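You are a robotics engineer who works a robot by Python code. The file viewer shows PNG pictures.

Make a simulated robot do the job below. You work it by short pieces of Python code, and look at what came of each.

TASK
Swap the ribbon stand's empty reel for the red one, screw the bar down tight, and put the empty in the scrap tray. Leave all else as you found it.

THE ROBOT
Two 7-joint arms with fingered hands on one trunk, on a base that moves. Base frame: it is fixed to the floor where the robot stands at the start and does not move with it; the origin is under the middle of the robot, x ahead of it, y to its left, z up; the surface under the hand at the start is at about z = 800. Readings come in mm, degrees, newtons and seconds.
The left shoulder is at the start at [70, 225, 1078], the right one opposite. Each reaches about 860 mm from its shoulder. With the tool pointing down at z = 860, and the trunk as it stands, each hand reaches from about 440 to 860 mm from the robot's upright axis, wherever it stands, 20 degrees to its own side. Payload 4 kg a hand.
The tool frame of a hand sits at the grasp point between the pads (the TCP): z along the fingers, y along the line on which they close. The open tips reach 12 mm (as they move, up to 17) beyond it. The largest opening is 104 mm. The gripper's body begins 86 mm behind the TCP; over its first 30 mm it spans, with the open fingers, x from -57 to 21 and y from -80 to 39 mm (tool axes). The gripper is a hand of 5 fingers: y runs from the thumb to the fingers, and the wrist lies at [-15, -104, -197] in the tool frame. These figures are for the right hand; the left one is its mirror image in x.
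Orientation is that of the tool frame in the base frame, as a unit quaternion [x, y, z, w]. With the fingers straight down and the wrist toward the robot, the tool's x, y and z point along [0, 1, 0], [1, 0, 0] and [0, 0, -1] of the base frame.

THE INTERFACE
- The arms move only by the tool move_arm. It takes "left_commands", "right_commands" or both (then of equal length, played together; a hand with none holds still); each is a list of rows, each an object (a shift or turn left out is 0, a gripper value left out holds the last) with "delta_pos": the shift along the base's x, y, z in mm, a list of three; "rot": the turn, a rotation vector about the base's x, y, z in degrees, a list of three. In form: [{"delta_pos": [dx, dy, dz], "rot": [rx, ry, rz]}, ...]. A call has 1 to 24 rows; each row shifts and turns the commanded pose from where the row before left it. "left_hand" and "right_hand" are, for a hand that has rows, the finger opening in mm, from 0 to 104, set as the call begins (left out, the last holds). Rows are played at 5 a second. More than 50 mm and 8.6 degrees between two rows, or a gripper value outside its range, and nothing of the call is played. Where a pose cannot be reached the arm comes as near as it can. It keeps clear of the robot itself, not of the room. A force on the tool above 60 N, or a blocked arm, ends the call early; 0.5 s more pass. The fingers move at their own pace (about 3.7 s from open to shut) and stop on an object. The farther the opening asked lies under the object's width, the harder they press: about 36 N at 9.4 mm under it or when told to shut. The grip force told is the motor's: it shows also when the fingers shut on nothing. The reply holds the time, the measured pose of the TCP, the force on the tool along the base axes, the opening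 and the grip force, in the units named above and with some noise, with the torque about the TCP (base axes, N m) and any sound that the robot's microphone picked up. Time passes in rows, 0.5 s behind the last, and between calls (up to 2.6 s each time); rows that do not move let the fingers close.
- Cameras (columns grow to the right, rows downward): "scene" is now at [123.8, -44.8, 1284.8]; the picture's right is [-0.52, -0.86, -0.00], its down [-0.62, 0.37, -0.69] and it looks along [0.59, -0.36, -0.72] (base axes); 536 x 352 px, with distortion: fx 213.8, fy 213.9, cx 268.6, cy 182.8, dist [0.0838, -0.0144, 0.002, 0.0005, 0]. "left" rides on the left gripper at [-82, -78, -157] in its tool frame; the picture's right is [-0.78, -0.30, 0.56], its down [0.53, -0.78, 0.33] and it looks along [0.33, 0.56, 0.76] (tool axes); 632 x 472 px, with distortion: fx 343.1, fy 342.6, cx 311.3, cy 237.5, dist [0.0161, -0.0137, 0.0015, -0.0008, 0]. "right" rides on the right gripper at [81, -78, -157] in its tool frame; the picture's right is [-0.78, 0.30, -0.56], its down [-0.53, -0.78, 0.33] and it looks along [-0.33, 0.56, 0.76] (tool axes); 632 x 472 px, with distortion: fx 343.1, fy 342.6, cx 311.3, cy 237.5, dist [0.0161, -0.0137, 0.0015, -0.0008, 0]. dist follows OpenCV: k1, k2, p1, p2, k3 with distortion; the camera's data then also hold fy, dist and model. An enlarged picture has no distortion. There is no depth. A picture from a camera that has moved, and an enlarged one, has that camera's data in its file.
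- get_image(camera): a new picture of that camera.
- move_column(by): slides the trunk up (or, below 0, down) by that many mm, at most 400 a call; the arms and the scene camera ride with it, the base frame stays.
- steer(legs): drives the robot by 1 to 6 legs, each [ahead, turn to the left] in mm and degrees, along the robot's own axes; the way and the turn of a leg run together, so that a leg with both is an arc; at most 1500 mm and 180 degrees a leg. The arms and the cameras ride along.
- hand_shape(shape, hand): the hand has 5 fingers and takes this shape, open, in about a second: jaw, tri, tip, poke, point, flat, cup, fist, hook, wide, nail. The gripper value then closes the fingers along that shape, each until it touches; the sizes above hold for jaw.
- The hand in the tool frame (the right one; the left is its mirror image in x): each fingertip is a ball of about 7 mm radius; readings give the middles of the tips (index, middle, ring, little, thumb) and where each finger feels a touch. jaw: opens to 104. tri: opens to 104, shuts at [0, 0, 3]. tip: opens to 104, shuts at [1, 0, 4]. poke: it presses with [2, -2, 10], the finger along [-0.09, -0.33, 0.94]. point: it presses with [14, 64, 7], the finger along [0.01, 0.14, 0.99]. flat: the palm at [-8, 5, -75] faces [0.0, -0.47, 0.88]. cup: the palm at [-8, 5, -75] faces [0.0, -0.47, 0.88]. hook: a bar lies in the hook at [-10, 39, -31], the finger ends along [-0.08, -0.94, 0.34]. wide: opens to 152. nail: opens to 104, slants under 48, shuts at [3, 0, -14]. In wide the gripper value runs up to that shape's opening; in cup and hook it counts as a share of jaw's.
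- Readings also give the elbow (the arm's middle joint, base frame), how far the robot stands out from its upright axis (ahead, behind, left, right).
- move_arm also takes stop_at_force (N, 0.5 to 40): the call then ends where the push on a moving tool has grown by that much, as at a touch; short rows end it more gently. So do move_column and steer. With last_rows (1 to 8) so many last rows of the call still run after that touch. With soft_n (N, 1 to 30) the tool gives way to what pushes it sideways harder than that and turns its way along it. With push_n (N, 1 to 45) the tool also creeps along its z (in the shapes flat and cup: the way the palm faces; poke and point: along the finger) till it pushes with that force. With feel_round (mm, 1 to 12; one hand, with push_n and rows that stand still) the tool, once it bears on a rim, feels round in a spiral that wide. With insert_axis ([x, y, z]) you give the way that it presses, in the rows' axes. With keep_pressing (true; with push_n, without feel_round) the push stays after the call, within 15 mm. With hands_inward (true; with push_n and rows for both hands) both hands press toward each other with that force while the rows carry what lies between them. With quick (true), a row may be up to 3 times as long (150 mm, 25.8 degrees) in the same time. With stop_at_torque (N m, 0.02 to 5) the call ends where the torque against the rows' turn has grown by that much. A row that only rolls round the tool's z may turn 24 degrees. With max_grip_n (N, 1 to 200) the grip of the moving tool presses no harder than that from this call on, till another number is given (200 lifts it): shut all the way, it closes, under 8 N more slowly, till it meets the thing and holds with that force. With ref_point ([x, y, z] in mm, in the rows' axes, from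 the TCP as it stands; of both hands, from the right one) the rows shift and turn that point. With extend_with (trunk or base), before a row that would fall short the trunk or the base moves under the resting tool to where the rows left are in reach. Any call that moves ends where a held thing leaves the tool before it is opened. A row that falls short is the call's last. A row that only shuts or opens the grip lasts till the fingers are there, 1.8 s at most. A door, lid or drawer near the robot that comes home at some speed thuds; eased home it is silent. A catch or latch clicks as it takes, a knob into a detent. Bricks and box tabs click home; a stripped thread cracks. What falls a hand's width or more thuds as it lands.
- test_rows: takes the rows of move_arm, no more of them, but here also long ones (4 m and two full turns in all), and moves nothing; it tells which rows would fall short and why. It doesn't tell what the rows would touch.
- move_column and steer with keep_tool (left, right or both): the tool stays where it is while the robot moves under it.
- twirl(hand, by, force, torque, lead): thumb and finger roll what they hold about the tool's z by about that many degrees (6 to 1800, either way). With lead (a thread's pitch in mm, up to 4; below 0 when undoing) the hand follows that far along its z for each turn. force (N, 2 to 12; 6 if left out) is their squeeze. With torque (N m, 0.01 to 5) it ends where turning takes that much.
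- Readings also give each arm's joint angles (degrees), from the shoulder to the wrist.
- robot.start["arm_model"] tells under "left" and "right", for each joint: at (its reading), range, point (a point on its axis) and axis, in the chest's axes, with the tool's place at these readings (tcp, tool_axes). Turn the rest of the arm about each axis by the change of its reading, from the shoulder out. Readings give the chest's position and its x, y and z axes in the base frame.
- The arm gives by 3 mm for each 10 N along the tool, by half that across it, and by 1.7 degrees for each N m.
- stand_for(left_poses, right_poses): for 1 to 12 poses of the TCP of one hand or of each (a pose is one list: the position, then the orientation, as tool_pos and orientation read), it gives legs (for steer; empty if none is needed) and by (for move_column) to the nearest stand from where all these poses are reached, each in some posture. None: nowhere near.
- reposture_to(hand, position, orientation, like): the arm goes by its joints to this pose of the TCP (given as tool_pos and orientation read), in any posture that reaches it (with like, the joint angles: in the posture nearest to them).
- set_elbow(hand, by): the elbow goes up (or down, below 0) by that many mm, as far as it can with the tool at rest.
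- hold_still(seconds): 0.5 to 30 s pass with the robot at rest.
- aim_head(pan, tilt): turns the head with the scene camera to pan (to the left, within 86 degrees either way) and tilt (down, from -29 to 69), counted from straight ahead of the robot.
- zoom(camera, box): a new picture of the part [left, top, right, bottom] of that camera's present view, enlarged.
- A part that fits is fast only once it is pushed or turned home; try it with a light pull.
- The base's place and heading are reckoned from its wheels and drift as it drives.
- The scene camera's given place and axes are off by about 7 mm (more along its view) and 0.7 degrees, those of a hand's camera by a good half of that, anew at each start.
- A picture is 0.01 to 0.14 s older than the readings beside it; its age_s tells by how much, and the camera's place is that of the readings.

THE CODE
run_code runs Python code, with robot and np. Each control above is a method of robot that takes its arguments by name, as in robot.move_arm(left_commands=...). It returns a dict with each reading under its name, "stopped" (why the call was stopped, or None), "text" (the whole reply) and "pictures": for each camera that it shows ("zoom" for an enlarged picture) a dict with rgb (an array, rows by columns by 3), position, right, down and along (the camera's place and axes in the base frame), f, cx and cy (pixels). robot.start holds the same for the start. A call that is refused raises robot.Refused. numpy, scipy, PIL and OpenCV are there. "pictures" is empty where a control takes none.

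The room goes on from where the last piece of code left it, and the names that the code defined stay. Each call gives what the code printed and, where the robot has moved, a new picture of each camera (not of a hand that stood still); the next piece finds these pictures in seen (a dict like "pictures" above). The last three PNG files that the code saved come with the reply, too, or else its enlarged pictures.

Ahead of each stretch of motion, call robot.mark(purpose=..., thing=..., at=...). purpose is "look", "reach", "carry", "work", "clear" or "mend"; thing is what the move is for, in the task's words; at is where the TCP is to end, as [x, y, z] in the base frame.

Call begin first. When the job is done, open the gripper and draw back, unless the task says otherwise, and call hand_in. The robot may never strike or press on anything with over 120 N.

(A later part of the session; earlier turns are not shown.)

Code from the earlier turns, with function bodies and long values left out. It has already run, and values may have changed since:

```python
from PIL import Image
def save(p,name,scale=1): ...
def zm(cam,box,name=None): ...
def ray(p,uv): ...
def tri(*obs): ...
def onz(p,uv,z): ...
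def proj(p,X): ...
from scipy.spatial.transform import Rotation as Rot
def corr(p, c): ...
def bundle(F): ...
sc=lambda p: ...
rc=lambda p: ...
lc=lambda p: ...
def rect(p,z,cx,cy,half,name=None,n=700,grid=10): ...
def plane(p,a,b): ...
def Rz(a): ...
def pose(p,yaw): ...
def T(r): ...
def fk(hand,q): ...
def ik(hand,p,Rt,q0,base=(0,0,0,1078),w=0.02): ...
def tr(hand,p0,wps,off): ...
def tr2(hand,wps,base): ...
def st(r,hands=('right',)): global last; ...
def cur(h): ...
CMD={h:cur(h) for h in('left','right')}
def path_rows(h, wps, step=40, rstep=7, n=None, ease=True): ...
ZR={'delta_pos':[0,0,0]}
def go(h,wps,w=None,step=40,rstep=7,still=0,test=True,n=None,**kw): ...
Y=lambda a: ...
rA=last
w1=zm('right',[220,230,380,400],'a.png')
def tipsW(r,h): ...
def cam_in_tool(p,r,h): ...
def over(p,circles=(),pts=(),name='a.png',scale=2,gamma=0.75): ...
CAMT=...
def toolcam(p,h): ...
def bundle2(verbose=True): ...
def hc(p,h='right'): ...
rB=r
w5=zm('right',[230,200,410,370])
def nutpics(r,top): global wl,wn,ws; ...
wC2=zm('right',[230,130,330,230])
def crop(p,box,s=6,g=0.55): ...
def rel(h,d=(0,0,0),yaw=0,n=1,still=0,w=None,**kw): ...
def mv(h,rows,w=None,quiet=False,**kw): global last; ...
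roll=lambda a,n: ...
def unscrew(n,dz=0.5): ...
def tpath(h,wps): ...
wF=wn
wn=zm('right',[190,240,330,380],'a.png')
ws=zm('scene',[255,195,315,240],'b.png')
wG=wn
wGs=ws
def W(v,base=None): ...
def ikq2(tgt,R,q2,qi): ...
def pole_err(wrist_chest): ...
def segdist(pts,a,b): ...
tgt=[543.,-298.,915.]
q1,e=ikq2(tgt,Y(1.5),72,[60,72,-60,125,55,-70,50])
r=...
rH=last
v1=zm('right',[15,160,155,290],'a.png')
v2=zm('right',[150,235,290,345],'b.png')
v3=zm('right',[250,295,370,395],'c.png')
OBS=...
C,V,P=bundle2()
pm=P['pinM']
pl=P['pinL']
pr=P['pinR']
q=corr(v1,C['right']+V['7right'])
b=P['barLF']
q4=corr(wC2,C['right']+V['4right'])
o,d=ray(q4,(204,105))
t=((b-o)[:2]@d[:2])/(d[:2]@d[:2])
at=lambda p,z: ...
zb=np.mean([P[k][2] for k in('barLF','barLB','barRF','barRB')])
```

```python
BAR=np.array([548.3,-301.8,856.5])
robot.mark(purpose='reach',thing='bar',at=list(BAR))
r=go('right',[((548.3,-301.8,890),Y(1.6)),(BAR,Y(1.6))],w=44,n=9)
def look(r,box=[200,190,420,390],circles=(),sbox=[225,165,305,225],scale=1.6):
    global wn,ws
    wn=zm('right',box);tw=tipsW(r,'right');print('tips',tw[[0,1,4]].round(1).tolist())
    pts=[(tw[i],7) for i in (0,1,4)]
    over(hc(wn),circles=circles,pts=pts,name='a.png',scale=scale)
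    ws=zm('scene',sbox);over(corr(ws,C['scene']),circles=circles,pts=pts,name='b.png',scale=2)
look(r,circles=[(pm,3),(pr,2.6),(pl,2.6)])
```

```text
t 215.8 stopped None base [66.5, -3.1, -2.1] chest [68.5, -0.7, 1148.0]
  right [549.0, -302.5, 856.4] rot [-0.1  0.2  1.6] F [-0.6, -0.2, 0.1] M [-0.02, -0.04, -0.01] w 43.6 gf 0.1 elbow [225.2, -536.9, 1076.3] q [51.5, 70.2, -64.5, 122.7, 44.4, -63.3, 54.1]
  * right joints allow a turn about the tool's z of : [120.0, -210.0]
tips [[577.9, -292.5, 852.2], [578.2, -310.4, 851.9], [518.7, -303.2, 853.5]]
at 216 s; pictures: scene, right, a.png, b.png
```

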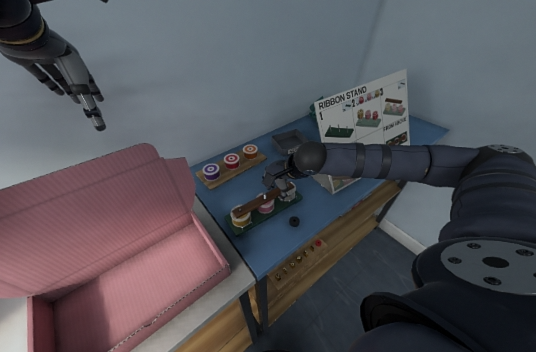

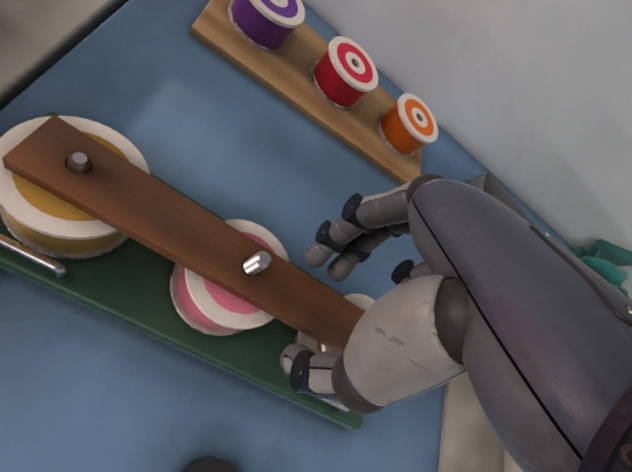

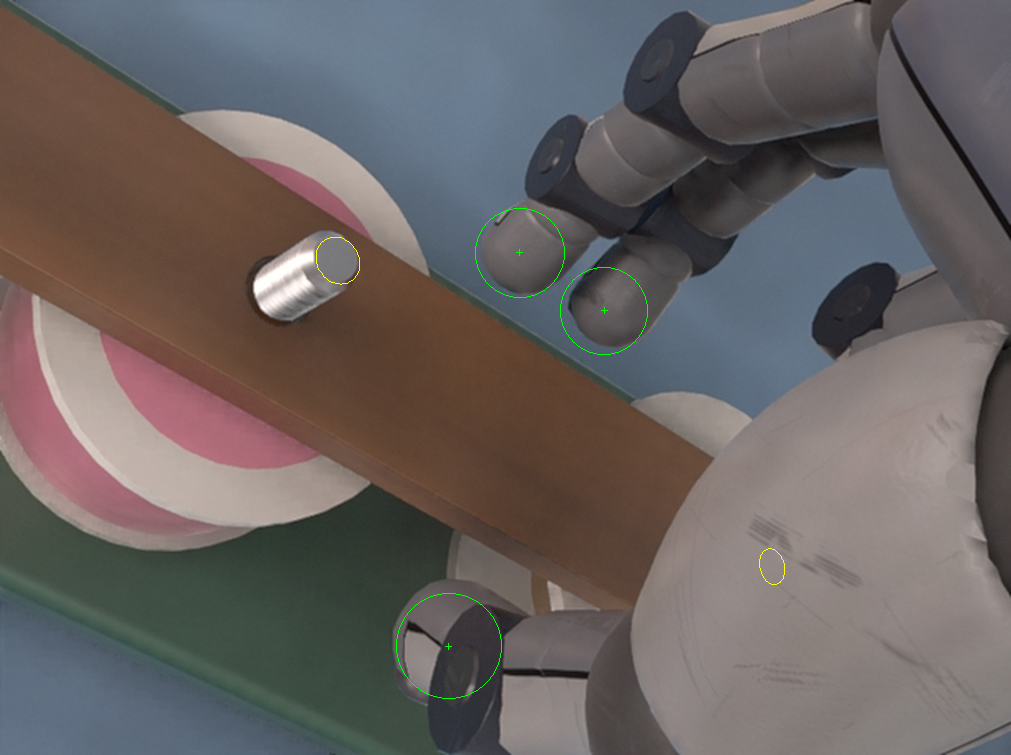

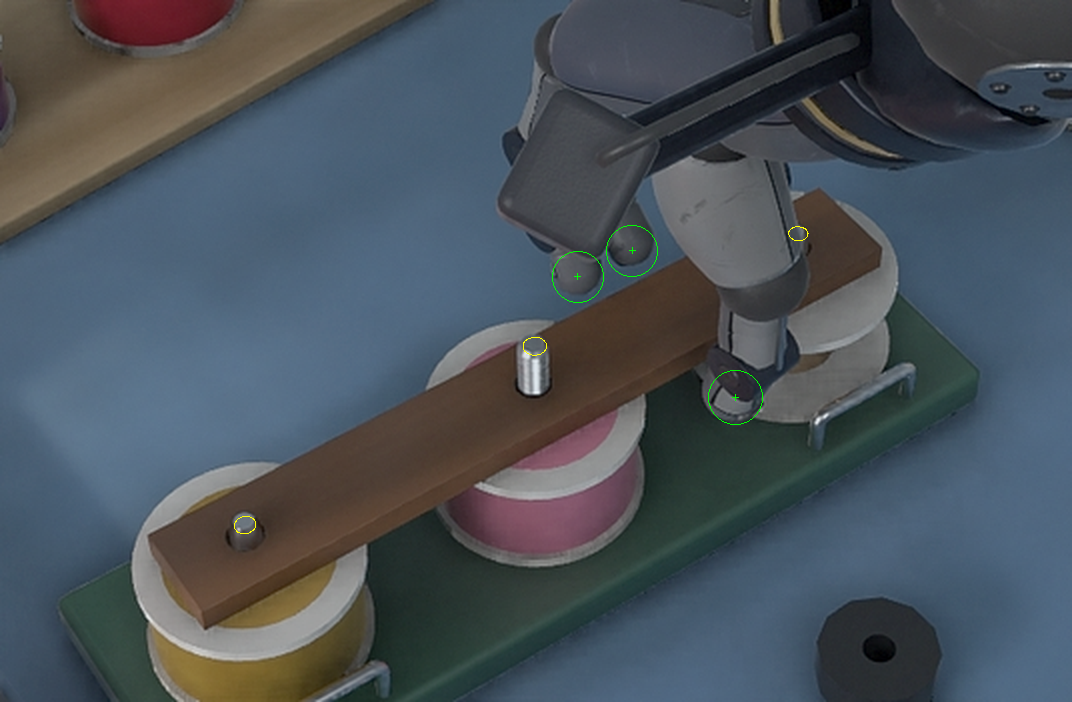

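```python
robot.mark(purpose='reach',thing='bar',at=list(BAR))
r=mv('right',[ZR],w=0,max_grip_n=12);rI=r
u1=zm('right',[0,100,140,220]);u2=zm('right',[200,215,330,315])
if r['right_gripper_width']>18 and np.linalg.norm(r['right_ft_force'])<6:
    robot.mark(purpose='carry',thing='bar',at=list(BAR+[0,0,18]))
    r=mv('right',[{'delta_pos':[0,0,3]}]*6,stop_at_force=5)
rJ=r
u3=zm('right',[0,100,140,220]);u4=zm('right',[200,215,330,315])
Image.fromarray(np.vstack([np.hstack([u1['rgb'],u2['rgb']]),np.hstack([u3['rgb'],u4['rgb']])]).astype(np.uint8)).save('a.png')
ws=zm('scene',[225,165,305,225]);over(corr(ws,C['scene']),circles=[(pm,3),(pr,2.6),(pl,2.6)],name='b.png')
```

```text
t 217.5 stopped None base [66.5, -3.1, -2.1] chest [68.5, -0.7, 1148.0]
  right [549.1, -302.3, 856.8] rot [-0.1  0.1  1.6] F [0.8, -0.2, -0.6] M [0.02, -0.03, -0.02] w 21.7 gf 12.1 elbow [225.2, -536.9, 1076.3] q [51.5, 70.2, -64.5, 122.8, 44.4, -63.3, 54.1]
  * left_mean force : [-0.02, 0.02, -0.03]
  * right_mean force : [0.44, 0.13, 0.17]
  * right_touch : [[7.8, 13.2, 4.9], [-9.3, 12.3, 3.7], None, None, [0.3, -15.1, 3.7]]
  * right joints allow a turn about the tool's z of : [120.0, -210.0]
t 219.2 stopped None base [66.5, -3.1, -2.1] chest [68.4, -0.6, 1148.0]
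  right [548.3, -302.6, 874.8] rot [-0.2  0.2  1.6] F [0.2, 1.5, 0.4] M [-0.06, -0.01, -0.05] w 21.3 gf 11.8 elbow [223.7, -536.9, 1077.9] q [53.1, 70.8, -63.2, 123.9, 46.9, -65.3, 53.3]
  * right_touch : [[9.1, 12.7, 4.3], [-8.2, 12.0, 3.2], None, None, [1.2, -14.9, 2.6]]
  * right joints allow a turn about the tool's z of : [120.0, -210.0]
at 219 s; pictures: scene, right, a.png, b.png
```

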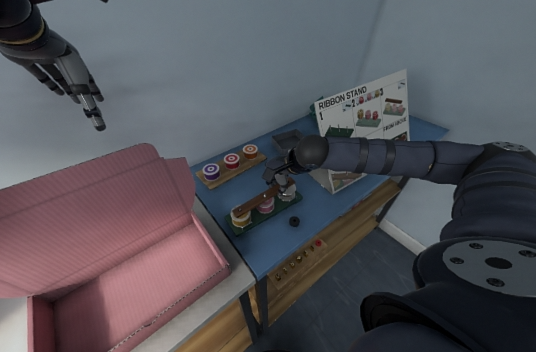

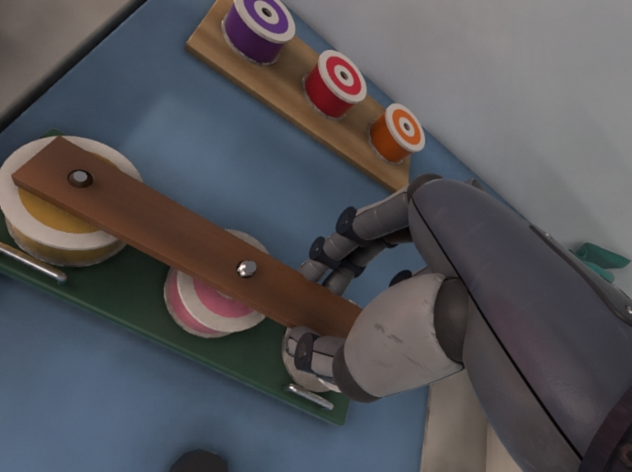

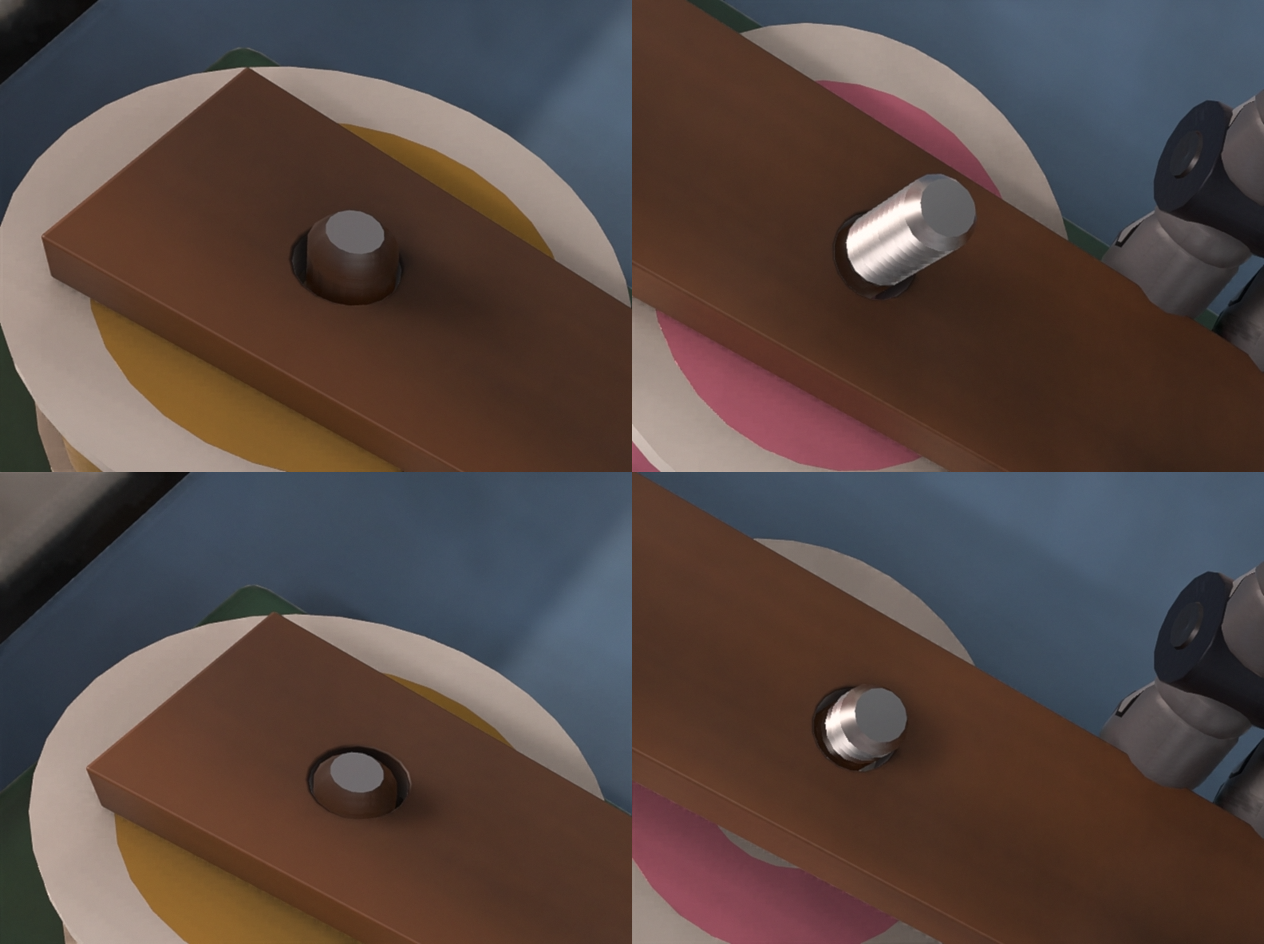

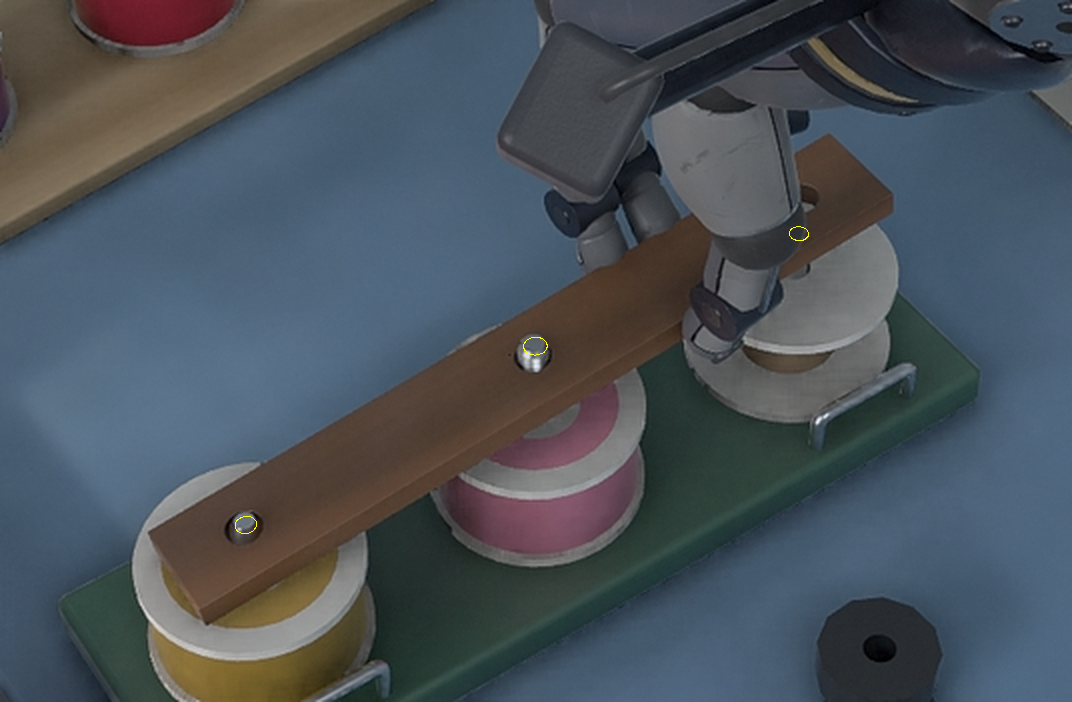

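```python
def barpics(r):
    global u3,u4,ws
    u3=zm('right',[0,100,140,220]);u4=zm('right',[200,215,330,315])
    Image.fromarray(np.hstack([u3['rgb'],u4['rgb']]).astype(np.uint8)).save('a.png')
    ws=zm('scene',[225,165,305,225]);over(corr(ws,C['scene']),circles=[(pm,3),(pr,2.6),(pl,2.6)],name='b.png')
robot.mark(purpose='carry',thing='bar',at=list(BAR+[0,0,18]))
r=mv('right',[ZR]+[{'rot':[6.5/4,0,0],'delta_pos':[0,-0.1,0]}]*4,w=0,max_grip_n=26)
rK=r;barpics(r)
```

```text
t 220.5 stopped None base [66.5, -3.1, -2.2] chest [68.6, -0.9, 1148.0]
  right [548.9, -303.8, 875.2] rot [ 6.3 -0.2  1.6] F [1.8, -0.5, -0.8] M [-0.03, 0.0, -0.09] w 18.1 gf 26.0 elbow [209.8, -542.8, 1086.9] q [51.4, 73.8, -62.0, 122.3, 52.2, -57.4, 52.4]
  * right_touch : [[10.3, 13.0, 4.2], [-8.5, 13.0, 4.2], None, None, [0.9, -15.3, 3.2]]
  * right joints allow a turn about the tool's z of : [120.0, -210.0]
at 221 s; pictures: scene, right, a.png, b.png
```

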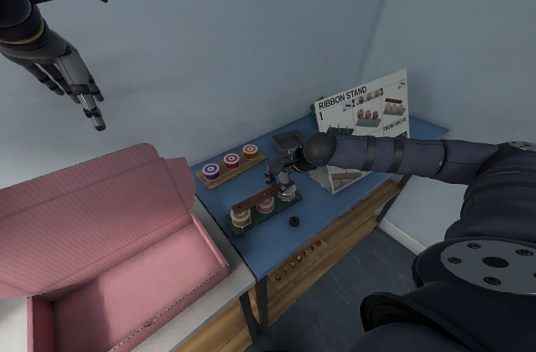

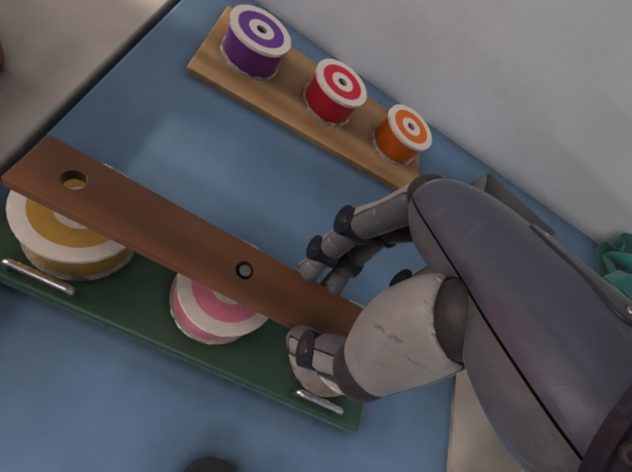

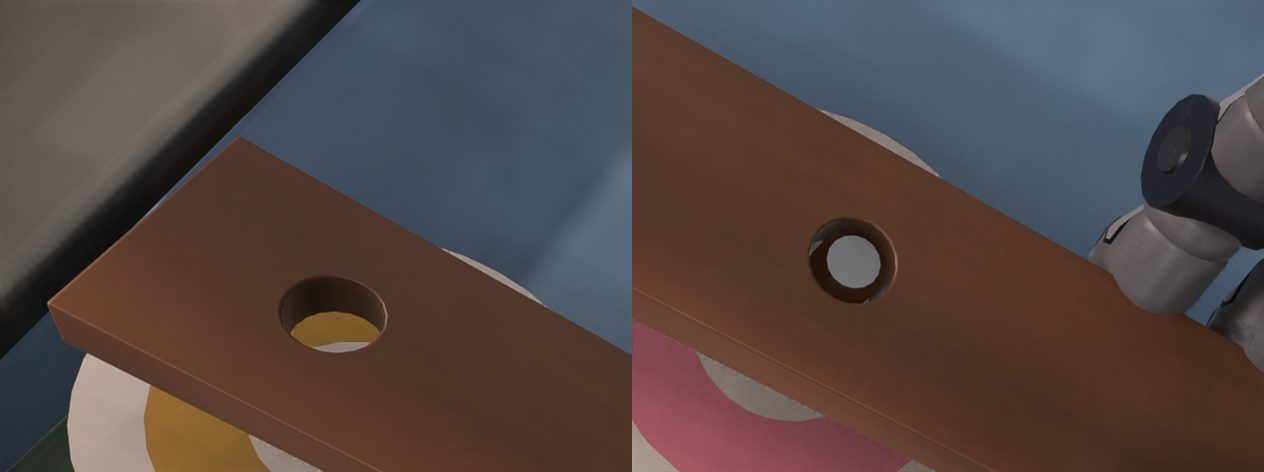

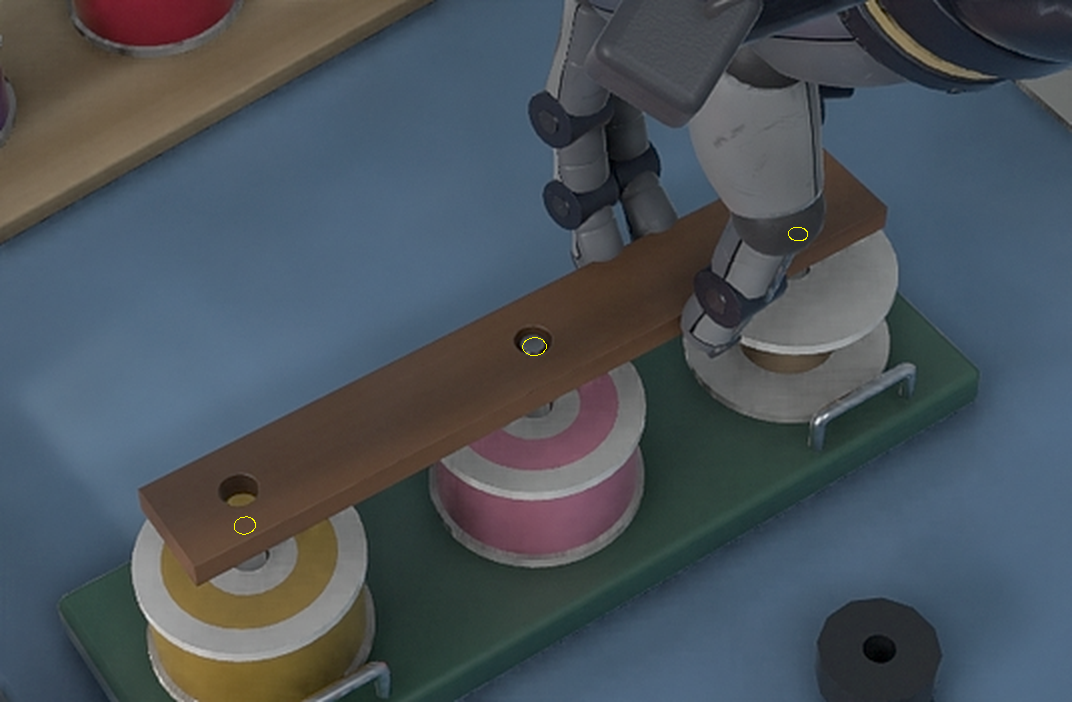

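```python
scn=lambda p:corr(p,C['scene'])
def z_on_axis(p,uv,xy):
    o,d=ray(p,uv);t=((np.array(xy)[:2]-o[:2])@d[:2])/(d[:2]@d[:2]);return o+t*d
print('holeL',*tri((hc(u3),(333,314)),(scn(ws),(119,244))),z_on_axis(scn(ws),(119,244),pl))
print('holeM',*tri((hc(u4),(221,260)),(scn(ws),(266.5,170.5))),z_on_axis(scn(ws),(266.5,170.5),pm),z_on_axis(hc(u4),(221,260),pm),'pin',z_on_axis(hc(u4),(222,262),pm))
print('RF',z_on_axis(scn(ws),(443,103.5),P['barRF']),'LF',z_on_axis(scn(ws),(97.5,283.5),P['barLF']))
print(CMD['right'][0])
```

```text
holeL [ 542.8 -174.8  878.9] [0.9 0.9] [ 544.7 -174.9  877.6]
holeM [ 545.1 -259.2  877.6] [0.6 0.6] [ 547.2 -259.8  875.5] [ 547.1 -260.3  872.4] pin [ 547.  -260.5  872.3]
RF [ 537.1 -364.6  873.9] LF [ 530.3 -156.1  876.6]
[ 548.3 -302.2  874.5]
at 221 s; pictures: none, as the robot has not moved
```

```python
def arc_rows(h,center,ang,n,dz=None):
    p=CMD[h][0].copy();c=np.array([center[0],center[1],p[2]]);rows=[]
    for i in range(n):
        p2=c+Rz(ang/n).apply(p-c);d=p2-p;p=p2
        rows.append({'delta_pos':[float(d[0]),float(d[1]),0. if dz is None else float(dz[i])],'rot':[0,0,ang/n]})
    return rows
PIV=np.array([546.7,-259.4])
CK=CMD['right']
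endp=at(PIV,857)+Rz(75).apply(at(CK[0],0)-at(PIV,0))
robot.mark(purpose='carry',thing='bar',at=[float(x) for x in endp])
r=mv('right',[{'delta_pos':[0,0,0.8],'rot':[-0.4,0,0]}]+arc_rows('right',PIV,75,12,dz=[0]*5+[-1.5]*7),stop_at_force=7)
if not r['stopped']:
    r=mv('right',[{'delta_pos':[0,0,-1.5]}]*8,stop_at_force=2.5)
rL=r;barpics(r)
```

```text
t 223.6 stopped None base [66.5, -3.1, -2.2] chest [66.6, -1.5, 1149.2]
  right [588.8, -268.2, 864.6] rot [ 5.4  4.2 76.6] F [0.9, 0.3, -0.4] M [-0.01, -0.01, -0.01] w 17.9 gf 25.7 elbow [310.0, -485.4, 1053.2] q [60.5, 53.0, -61.4, 83.9, 105.9, -74.7, -54.4]
  * right_touch : [[10.2, 12.0, 4.3], [-8.9, 12.6, 3.4], None, None, [1.2, -16.8, 3.1]]
  * right joints allow a turn about the tool's z of : [210.0, -120.0]
t 225.5 stopped stopped in row 7 (right hand): the force on the tool changed by as much as was asked; the commanded pose now lies on the row's line, as far along as the tool got base [66.5, -3.1, -2.1] chest [66.3, -1.3, 1149.2]
  right [589.0, -268.6, 859.6] rot [ 5.5  4.3 76.4] F [0.4, 0.5, 1.2] M [0.01, 0.06, 0.0] w 18.2 gf 26.4 elbow [312.7, -488.0, 1050.4] q [59.9, 52.8, -61.3, 83.4, 105.8, -74.3, -54.8]
  * right_touch : [[9.8, 11.6, 3.7], [-8.8, 13.0, 3.8], None, None, [1.7, -15.6, 2.6]]
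  * right joints allow a turn about the tool's z of : [210.0, -120.0]
  * stopped in row 7 (right hand) : the force on the tool changed by as much as was asked; the commanded pose now lies on the row's line, as far along as the tool got
at 226 s; pictures: scene, right, a.png, b.png
```

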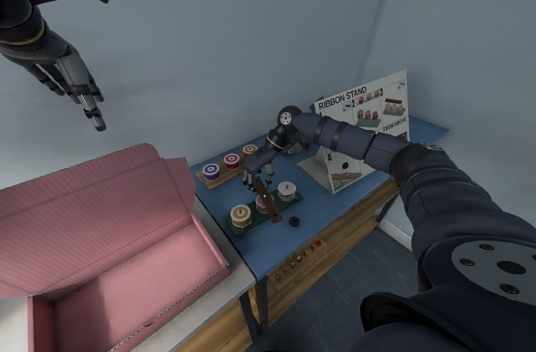

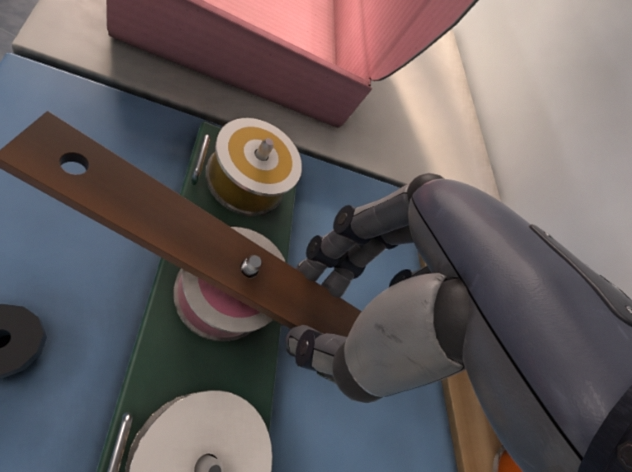

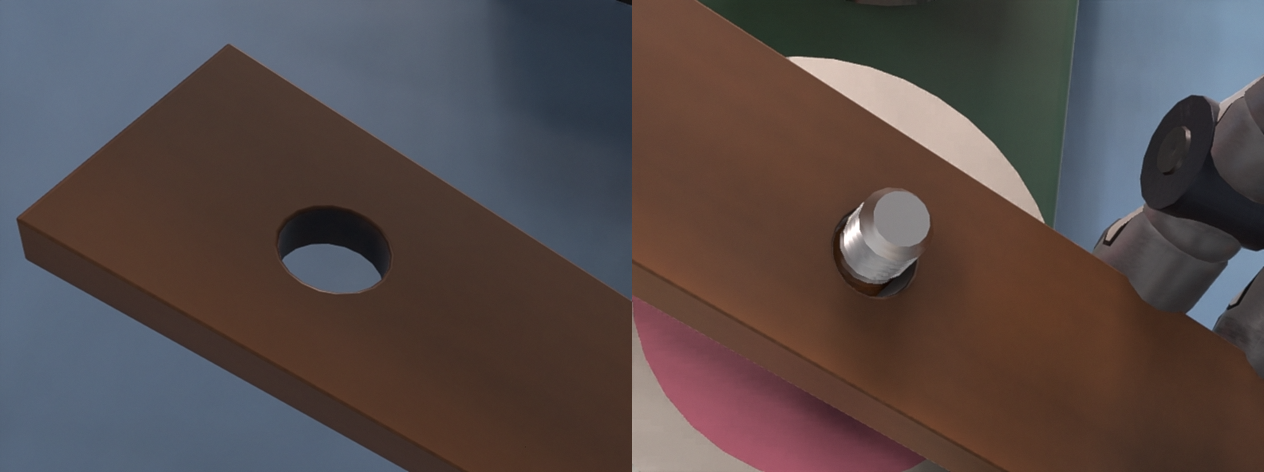

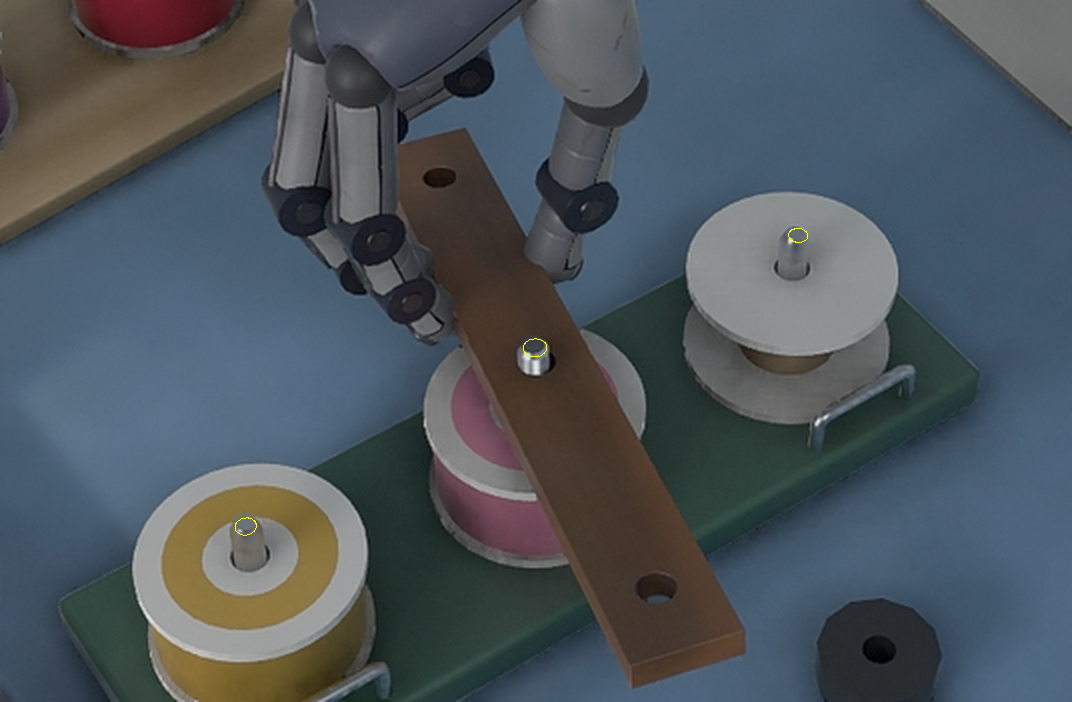

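```python
hL=tri((hc(u3),(334,250)),(scn(ws),(328,293.5)));hM=tri((hc(u4),(242,252)),(scn(ws),(268,181.5)))
print(hL,hM,z_on_axis(scn(ws),(268,181.5),pm),z_on_axis(hc(u4),(242,252),pm),'pin',z_on_axis(hc(u4),(271,219),pm))
for z in (850,855,860,865):
    a=onz(scn(ws),(220,88.5),z);print(z,a,np.linalg.norm(a[:2]-pm[:2]))
print(tipsW(r,'right'))
print('empty top',onz(scn(ws),(396,134),849.3))
```

```text
(array([ 465.2, -243.3,  878.1]), array([1.1, 1.1])) (array([ 547.9, -261.7,  864.6]), array([1., 1.])) [ 547.  -260.2  867.4] [ 548.1 -260.6  860.5] pin [ 547.8 -260.4  870.5]
850 [ 633.8 -281.8  850. ] 89.35344666027692
855 [ 629.4 -279.5  855. ] 84.50896269285069
860 [ 625.  -277.2  860. ] 79.68263515668065
865 [ 620.5 -274.9  865. ] 74.87797500162606
[[ 581.9 -250.9  856.2]
 [ 601.6 -253.6  855.6]
 [ 619.7 -280.   921.9]
 [ 631.  -283.   925.5]
 [ 583.7 -288.1  857. ]]
empty top [ 551.  -345.3  849.3]
at 226 s; pictures: none, as the robot has not moved
```

```python
BAR2=np.array([588.8,-268.8,856.8])
robot.mark(purpose='carry',thing='bar',at=list(BAR2))
r=go('right',[(BAR2,Y(76.5))],n=4,stop_at_force=5)
rM=r;barpics(r)
```

```text
t 226.8 stopped None base [66.5, -3.1, -2.2] chest [66.4, -1.6, 1149.2]
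  right [588.0, -270.3, 855.8] rot [ 0.  -0.3 76.4] F [1.1, 0.3, 0.6] M [-0.02, 0.01, -0.03] w 18.9 gf 26.3 elbow [293.5, -498.6, 1052.0] q [57.7, 56.1, -60.7, 90.0, 102.1, -68.0, -54.9]
  * right_touch : [[8.5, 12.8, 3.6], [-9.4, 11.7, 2.4], None, None, [0.9, -15.8, 2.2]]
  * right joints allow a turn about the tool's z of : [200.0, -130.0]
at 227 s; pictures: scene, right, a.png, b.png
```

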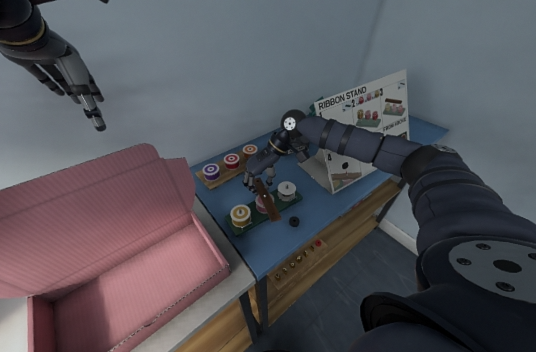

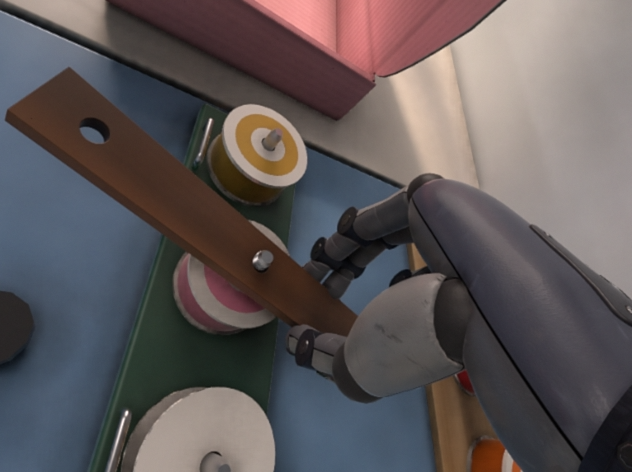

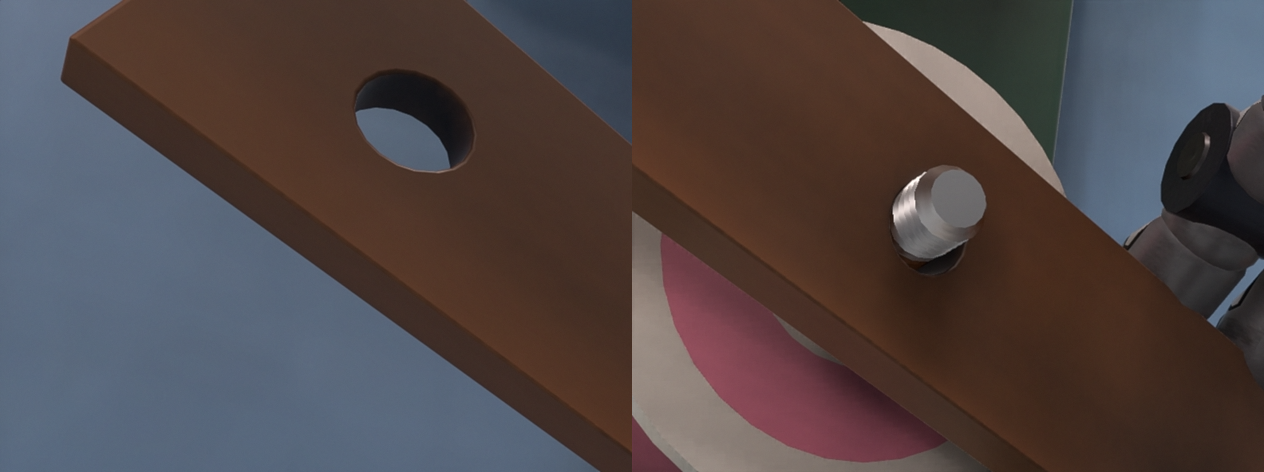

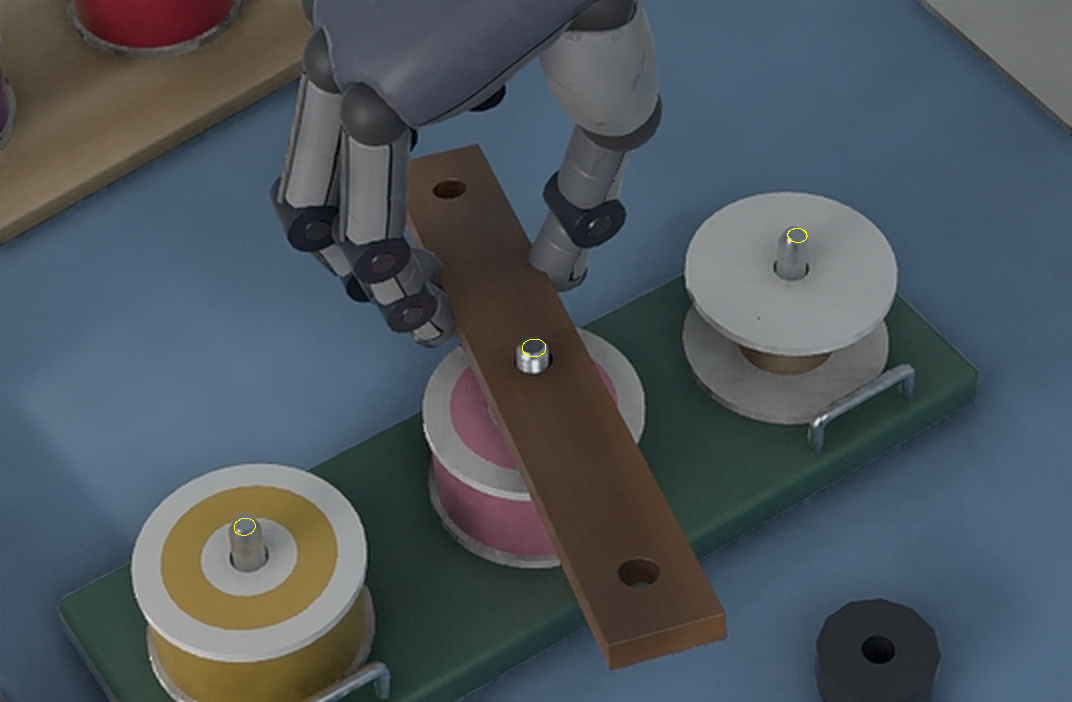

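```python
robot.mark(purpose='clear',thing='bar',at=list(BAR2))
r=mv('right',[ZR],w=44)
rN=r;barpics(r)
```

```text
t 228.3 stopped None base [66.5, -3.1, -2.1] chest [66.5, -1.5, 1149.2]
  right [587.7, -268.4, 856.5] rot [-0.3 -0.6 76.4] F [-0.3, -0.5, -0.6] M [-0.05, 0.06, -0.03] w 44.3 gf 0.1 elbow [293.5, -500.3, 1049.0] q [57.4, 56.3, -60.6, 90.3, 102.0, -67.6, -54.9]
  * left_mean force : [-0.09, -0.09, -0.05]
  * right_mean force : [0.33, -0.03, 0.26]
  * right joints allow a turn about the tool's z of : [200.0, -130.0]
at 228 s; pictures: scene, right, a.png, b.png
```

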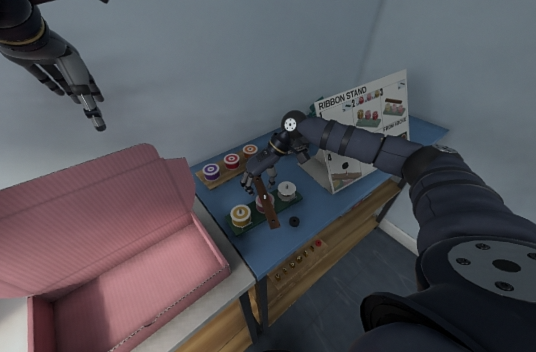

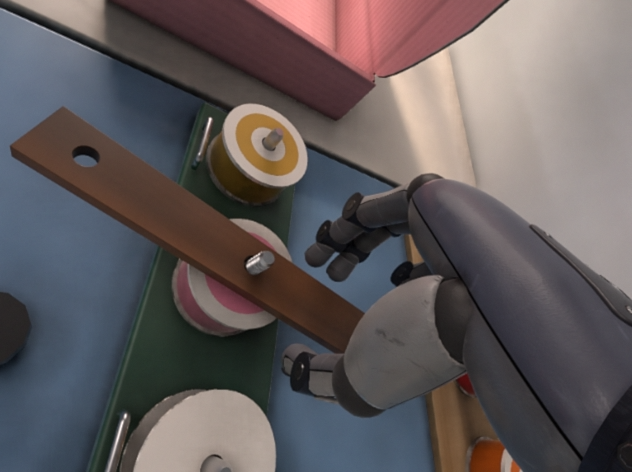

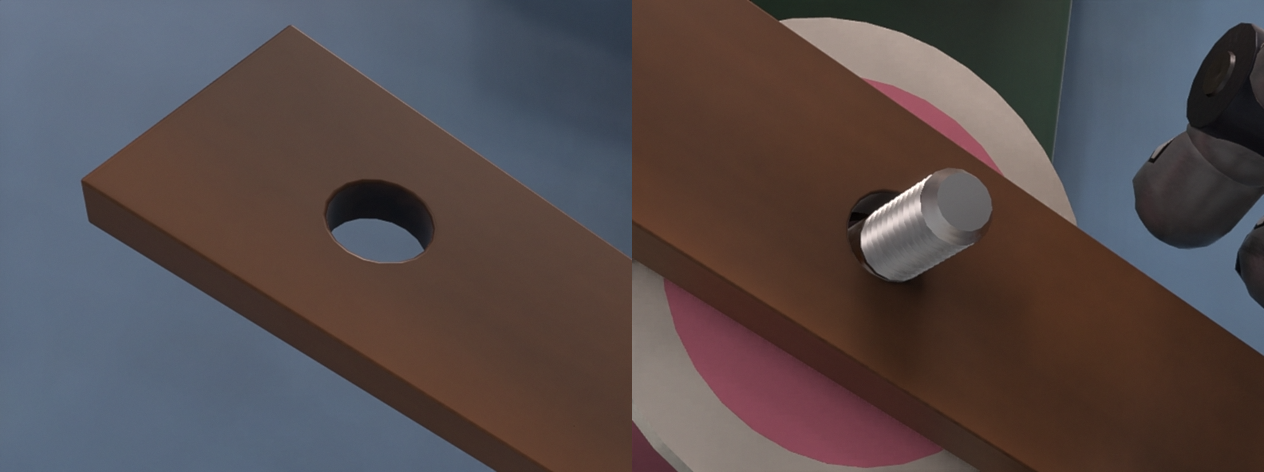

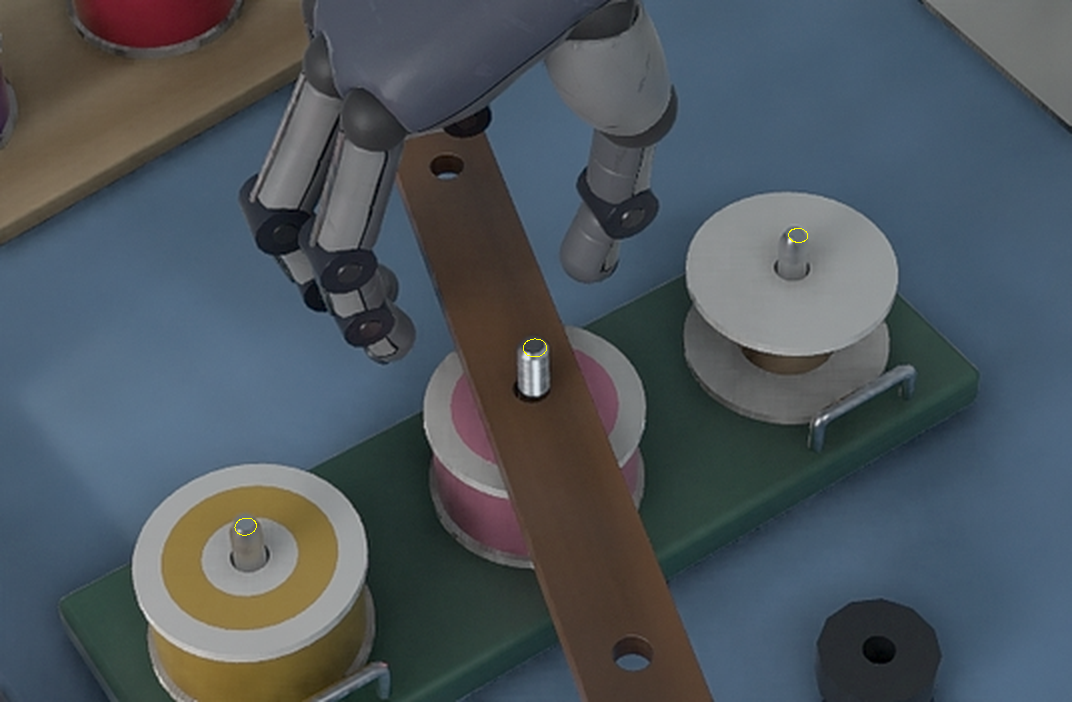

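```python
hA=onz(scn(ws),(316.5,326.5),857.3);hB=onz(scn(ws),(223.5,83.5),857.3);hA2=onz(hc(u3),(379,221),857.3);hM2=onz(hc(u4),(255,236),857.3)
print(hA,hB,hA2,hM2,np.degrees(np.arctan2((hB-hA)[0],-(hB-hA)[1])),np.degrees(np.arctan2((hM2-hA2)[0],-(hM2-hA2)[1])))
EMP=np.array([549.7,-344.8,850.7])
robot.mark(purpose='reach',thing='empty reel',at=list(EMP))
r=go('right',[((586,-272,884),Y(70)),((565,-315,895),Y(32)),((550.5,-343,882),Y(3)),(EMP,Y(0))],w=76,step=22,rstep=7.5)
rO=r;look(r,box=[210,190,430,420],circles=[(at(pr,849.3),29),(pr,2.6),(pm,3)],sbox=[245,160,325,220])
```

```text
[ 465.6 -236.1  857.3] [ 629.8 -282.1  857.3] [ 464.1 -236.   857.3] [ 546.9 -259.5  857.3] 74.3443846121185 74.14973746430238
t 231.6 stopped None base [66.5, -3.1, -2.1] chest [66.5, -1.5, 1149.7]
  right [548.8, -344.5, 847.6] rot [-0.2 -0.1 -0.2] F [0.2, 0.0, -0.6] M [0.03, -0.01, -0.01] w 74.2 gf 0.0 elbow [201.7, -545.0, 1086.3] q [48.9, 75.3, -63.8, 119.8, 46.1, -56.8, 51.3]
  * right joints allow a turn about the tool's z of : [120.0, -210.0]
tips [[594.3, -335.2, 843.6], [593.6, -353.6, 843.5], [502.8, -344.6, 844.1]]
at 232 s; pictures: scene, right, a.png, b.png
```

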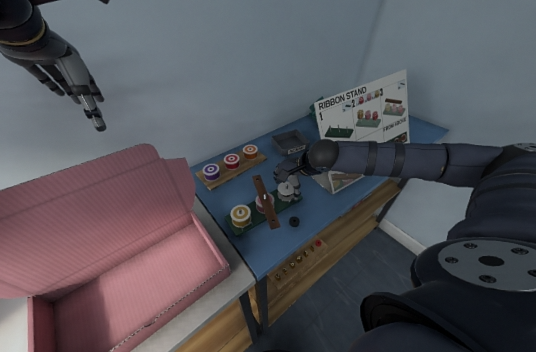

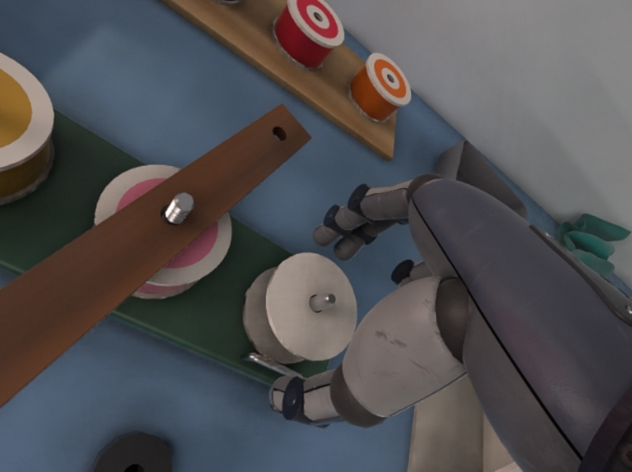

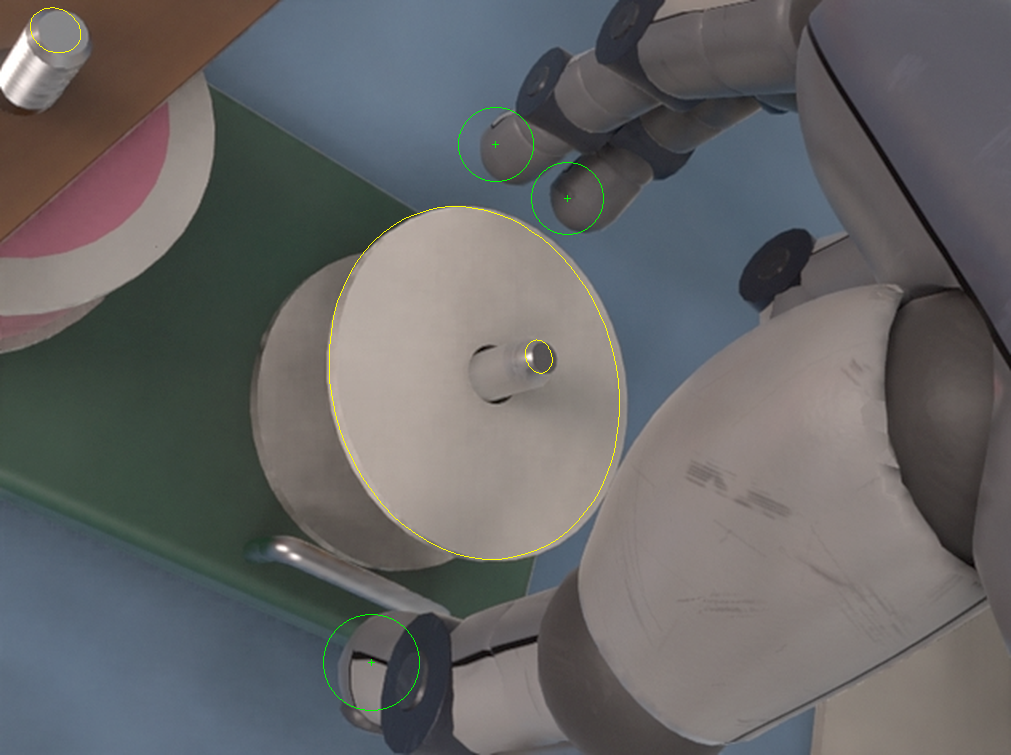

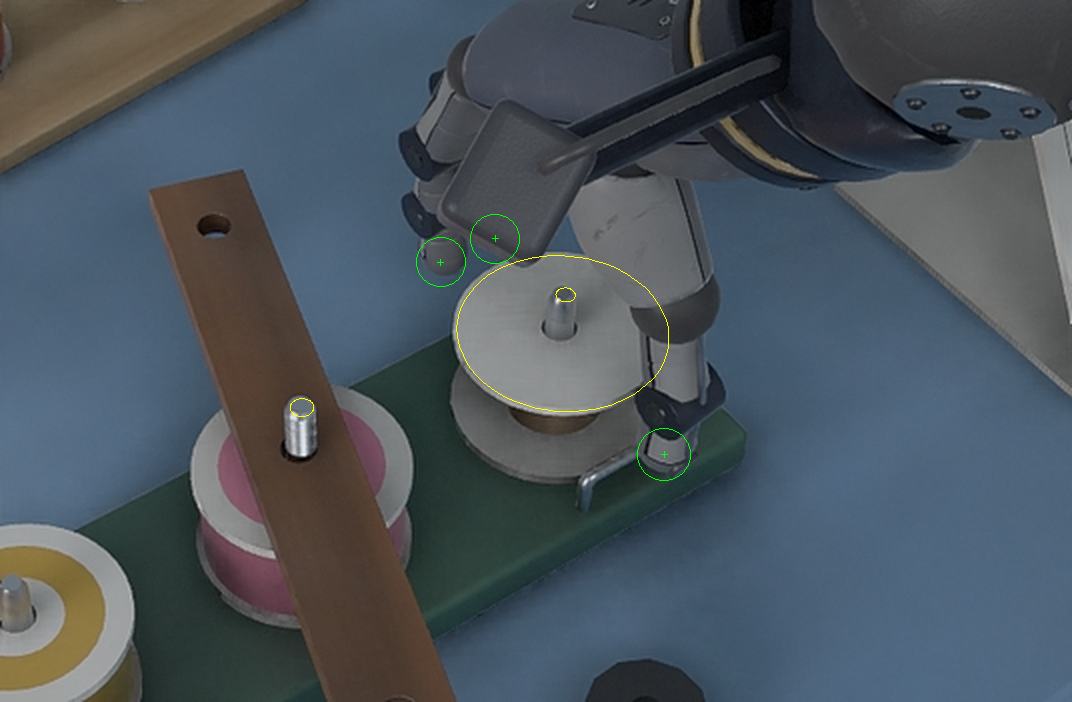

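```python
def est(r,p):
    R=Rot.from_quat(r['right_orientation'])
    a=np.array(r['right_tool_pos']);b=np.array(p['position'])-R.apply(CAMT['right'][0])
    return a,b
for rr,p in((rO,wn),(rN,u4),(rI,u1),(rH,v1),(rA,w1),(rB,w5)): print(*est(rr,p))
print(CMD['right'][0])
g=robot.get_image(camera='right');print(g.keys(),g['pictures']['right']['position'],wn['position'])
```

```text
[ 548.8 -344.5  847.6] [ 548.7 -346.5  848.5]
[ 587.7 -268.4  856.5] [ 587.8 -270.6  856.6]
[ 549.1 -302.3  856.8] [ 549.2 -301.9  856.4]
[ 543.  -298.5  914.8] [ 543.5 -297.9  914.3]
[ 544.9 -263.2  924.4] [ 545.1 -262.2  923.9]
[ 546.2 -262.1  868.7] [ 545.8 -262.1  868.6]
[ 549.7 -344.8  850.7]
dict_keys(['stopped', 'text', 'taken', 'pictures']) [ 470.7 -264.6 1005.2] [ 470.7 -264.6 1005.2]
at 232 s; pictures: none, as the robot has not moved
```

```python
CMD['right']=(np.array([548.8,-345.5,848.7]),Y(0))
robot.mark(purpose='reach',thing='empty reel',at=[549.7,-345.2,850.4])
r=mv('right',[{'delta_pos':[0.9,0.3,1.7]},ZR,ZR,ZR,ZR],w=0,max_grip_n=9);rP=r
look(r,box=[210,190,430,420],circles=[(at(pr,849.3),29),(pr,2.6),(pm,3)],sbox=[245,160,325,220]);print(*est(r,wn));wP=wn
```

```text
t 233.1 stopped None base [66.5, -3.1, -2.1] chest [66.3, -1.5, 1149.7]
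  right [551.3, -344.4, 850.8] rot [-0.2 -0.1  0. ] F [-0.6, 0.5, 0.1] M [0.02, 0.0, 0.0] w 51.7 gf 9.2 elbow [197.8, -547.9, 1090.1] q [49.2, 75.1, -63.7, 119.7, 46.4, -57.2, 51.0]
  * left_mean force : [0.15, -0.13, 0.11]
  * right_mean force : [-0.04, 0.11, 0.12]
  * right_touch : [[7.1, 28.0, 3.0], [-6.9, 27.4, 4.3], None, None, [-0.3, -28.0, 2.9]]
  * right joints allow a turn about the tool's z of : [120.0, -210.0]
tips [[584.3, -335.1, 847.1], [584.6, -353.7, 846.7], [517.7, -344.0, 848.3]]
[ 551.3 -344.4  850.8] [ 548.7 -345.9  850.6]
at 233 s; pictures: scene, right, a.png, b.png
```

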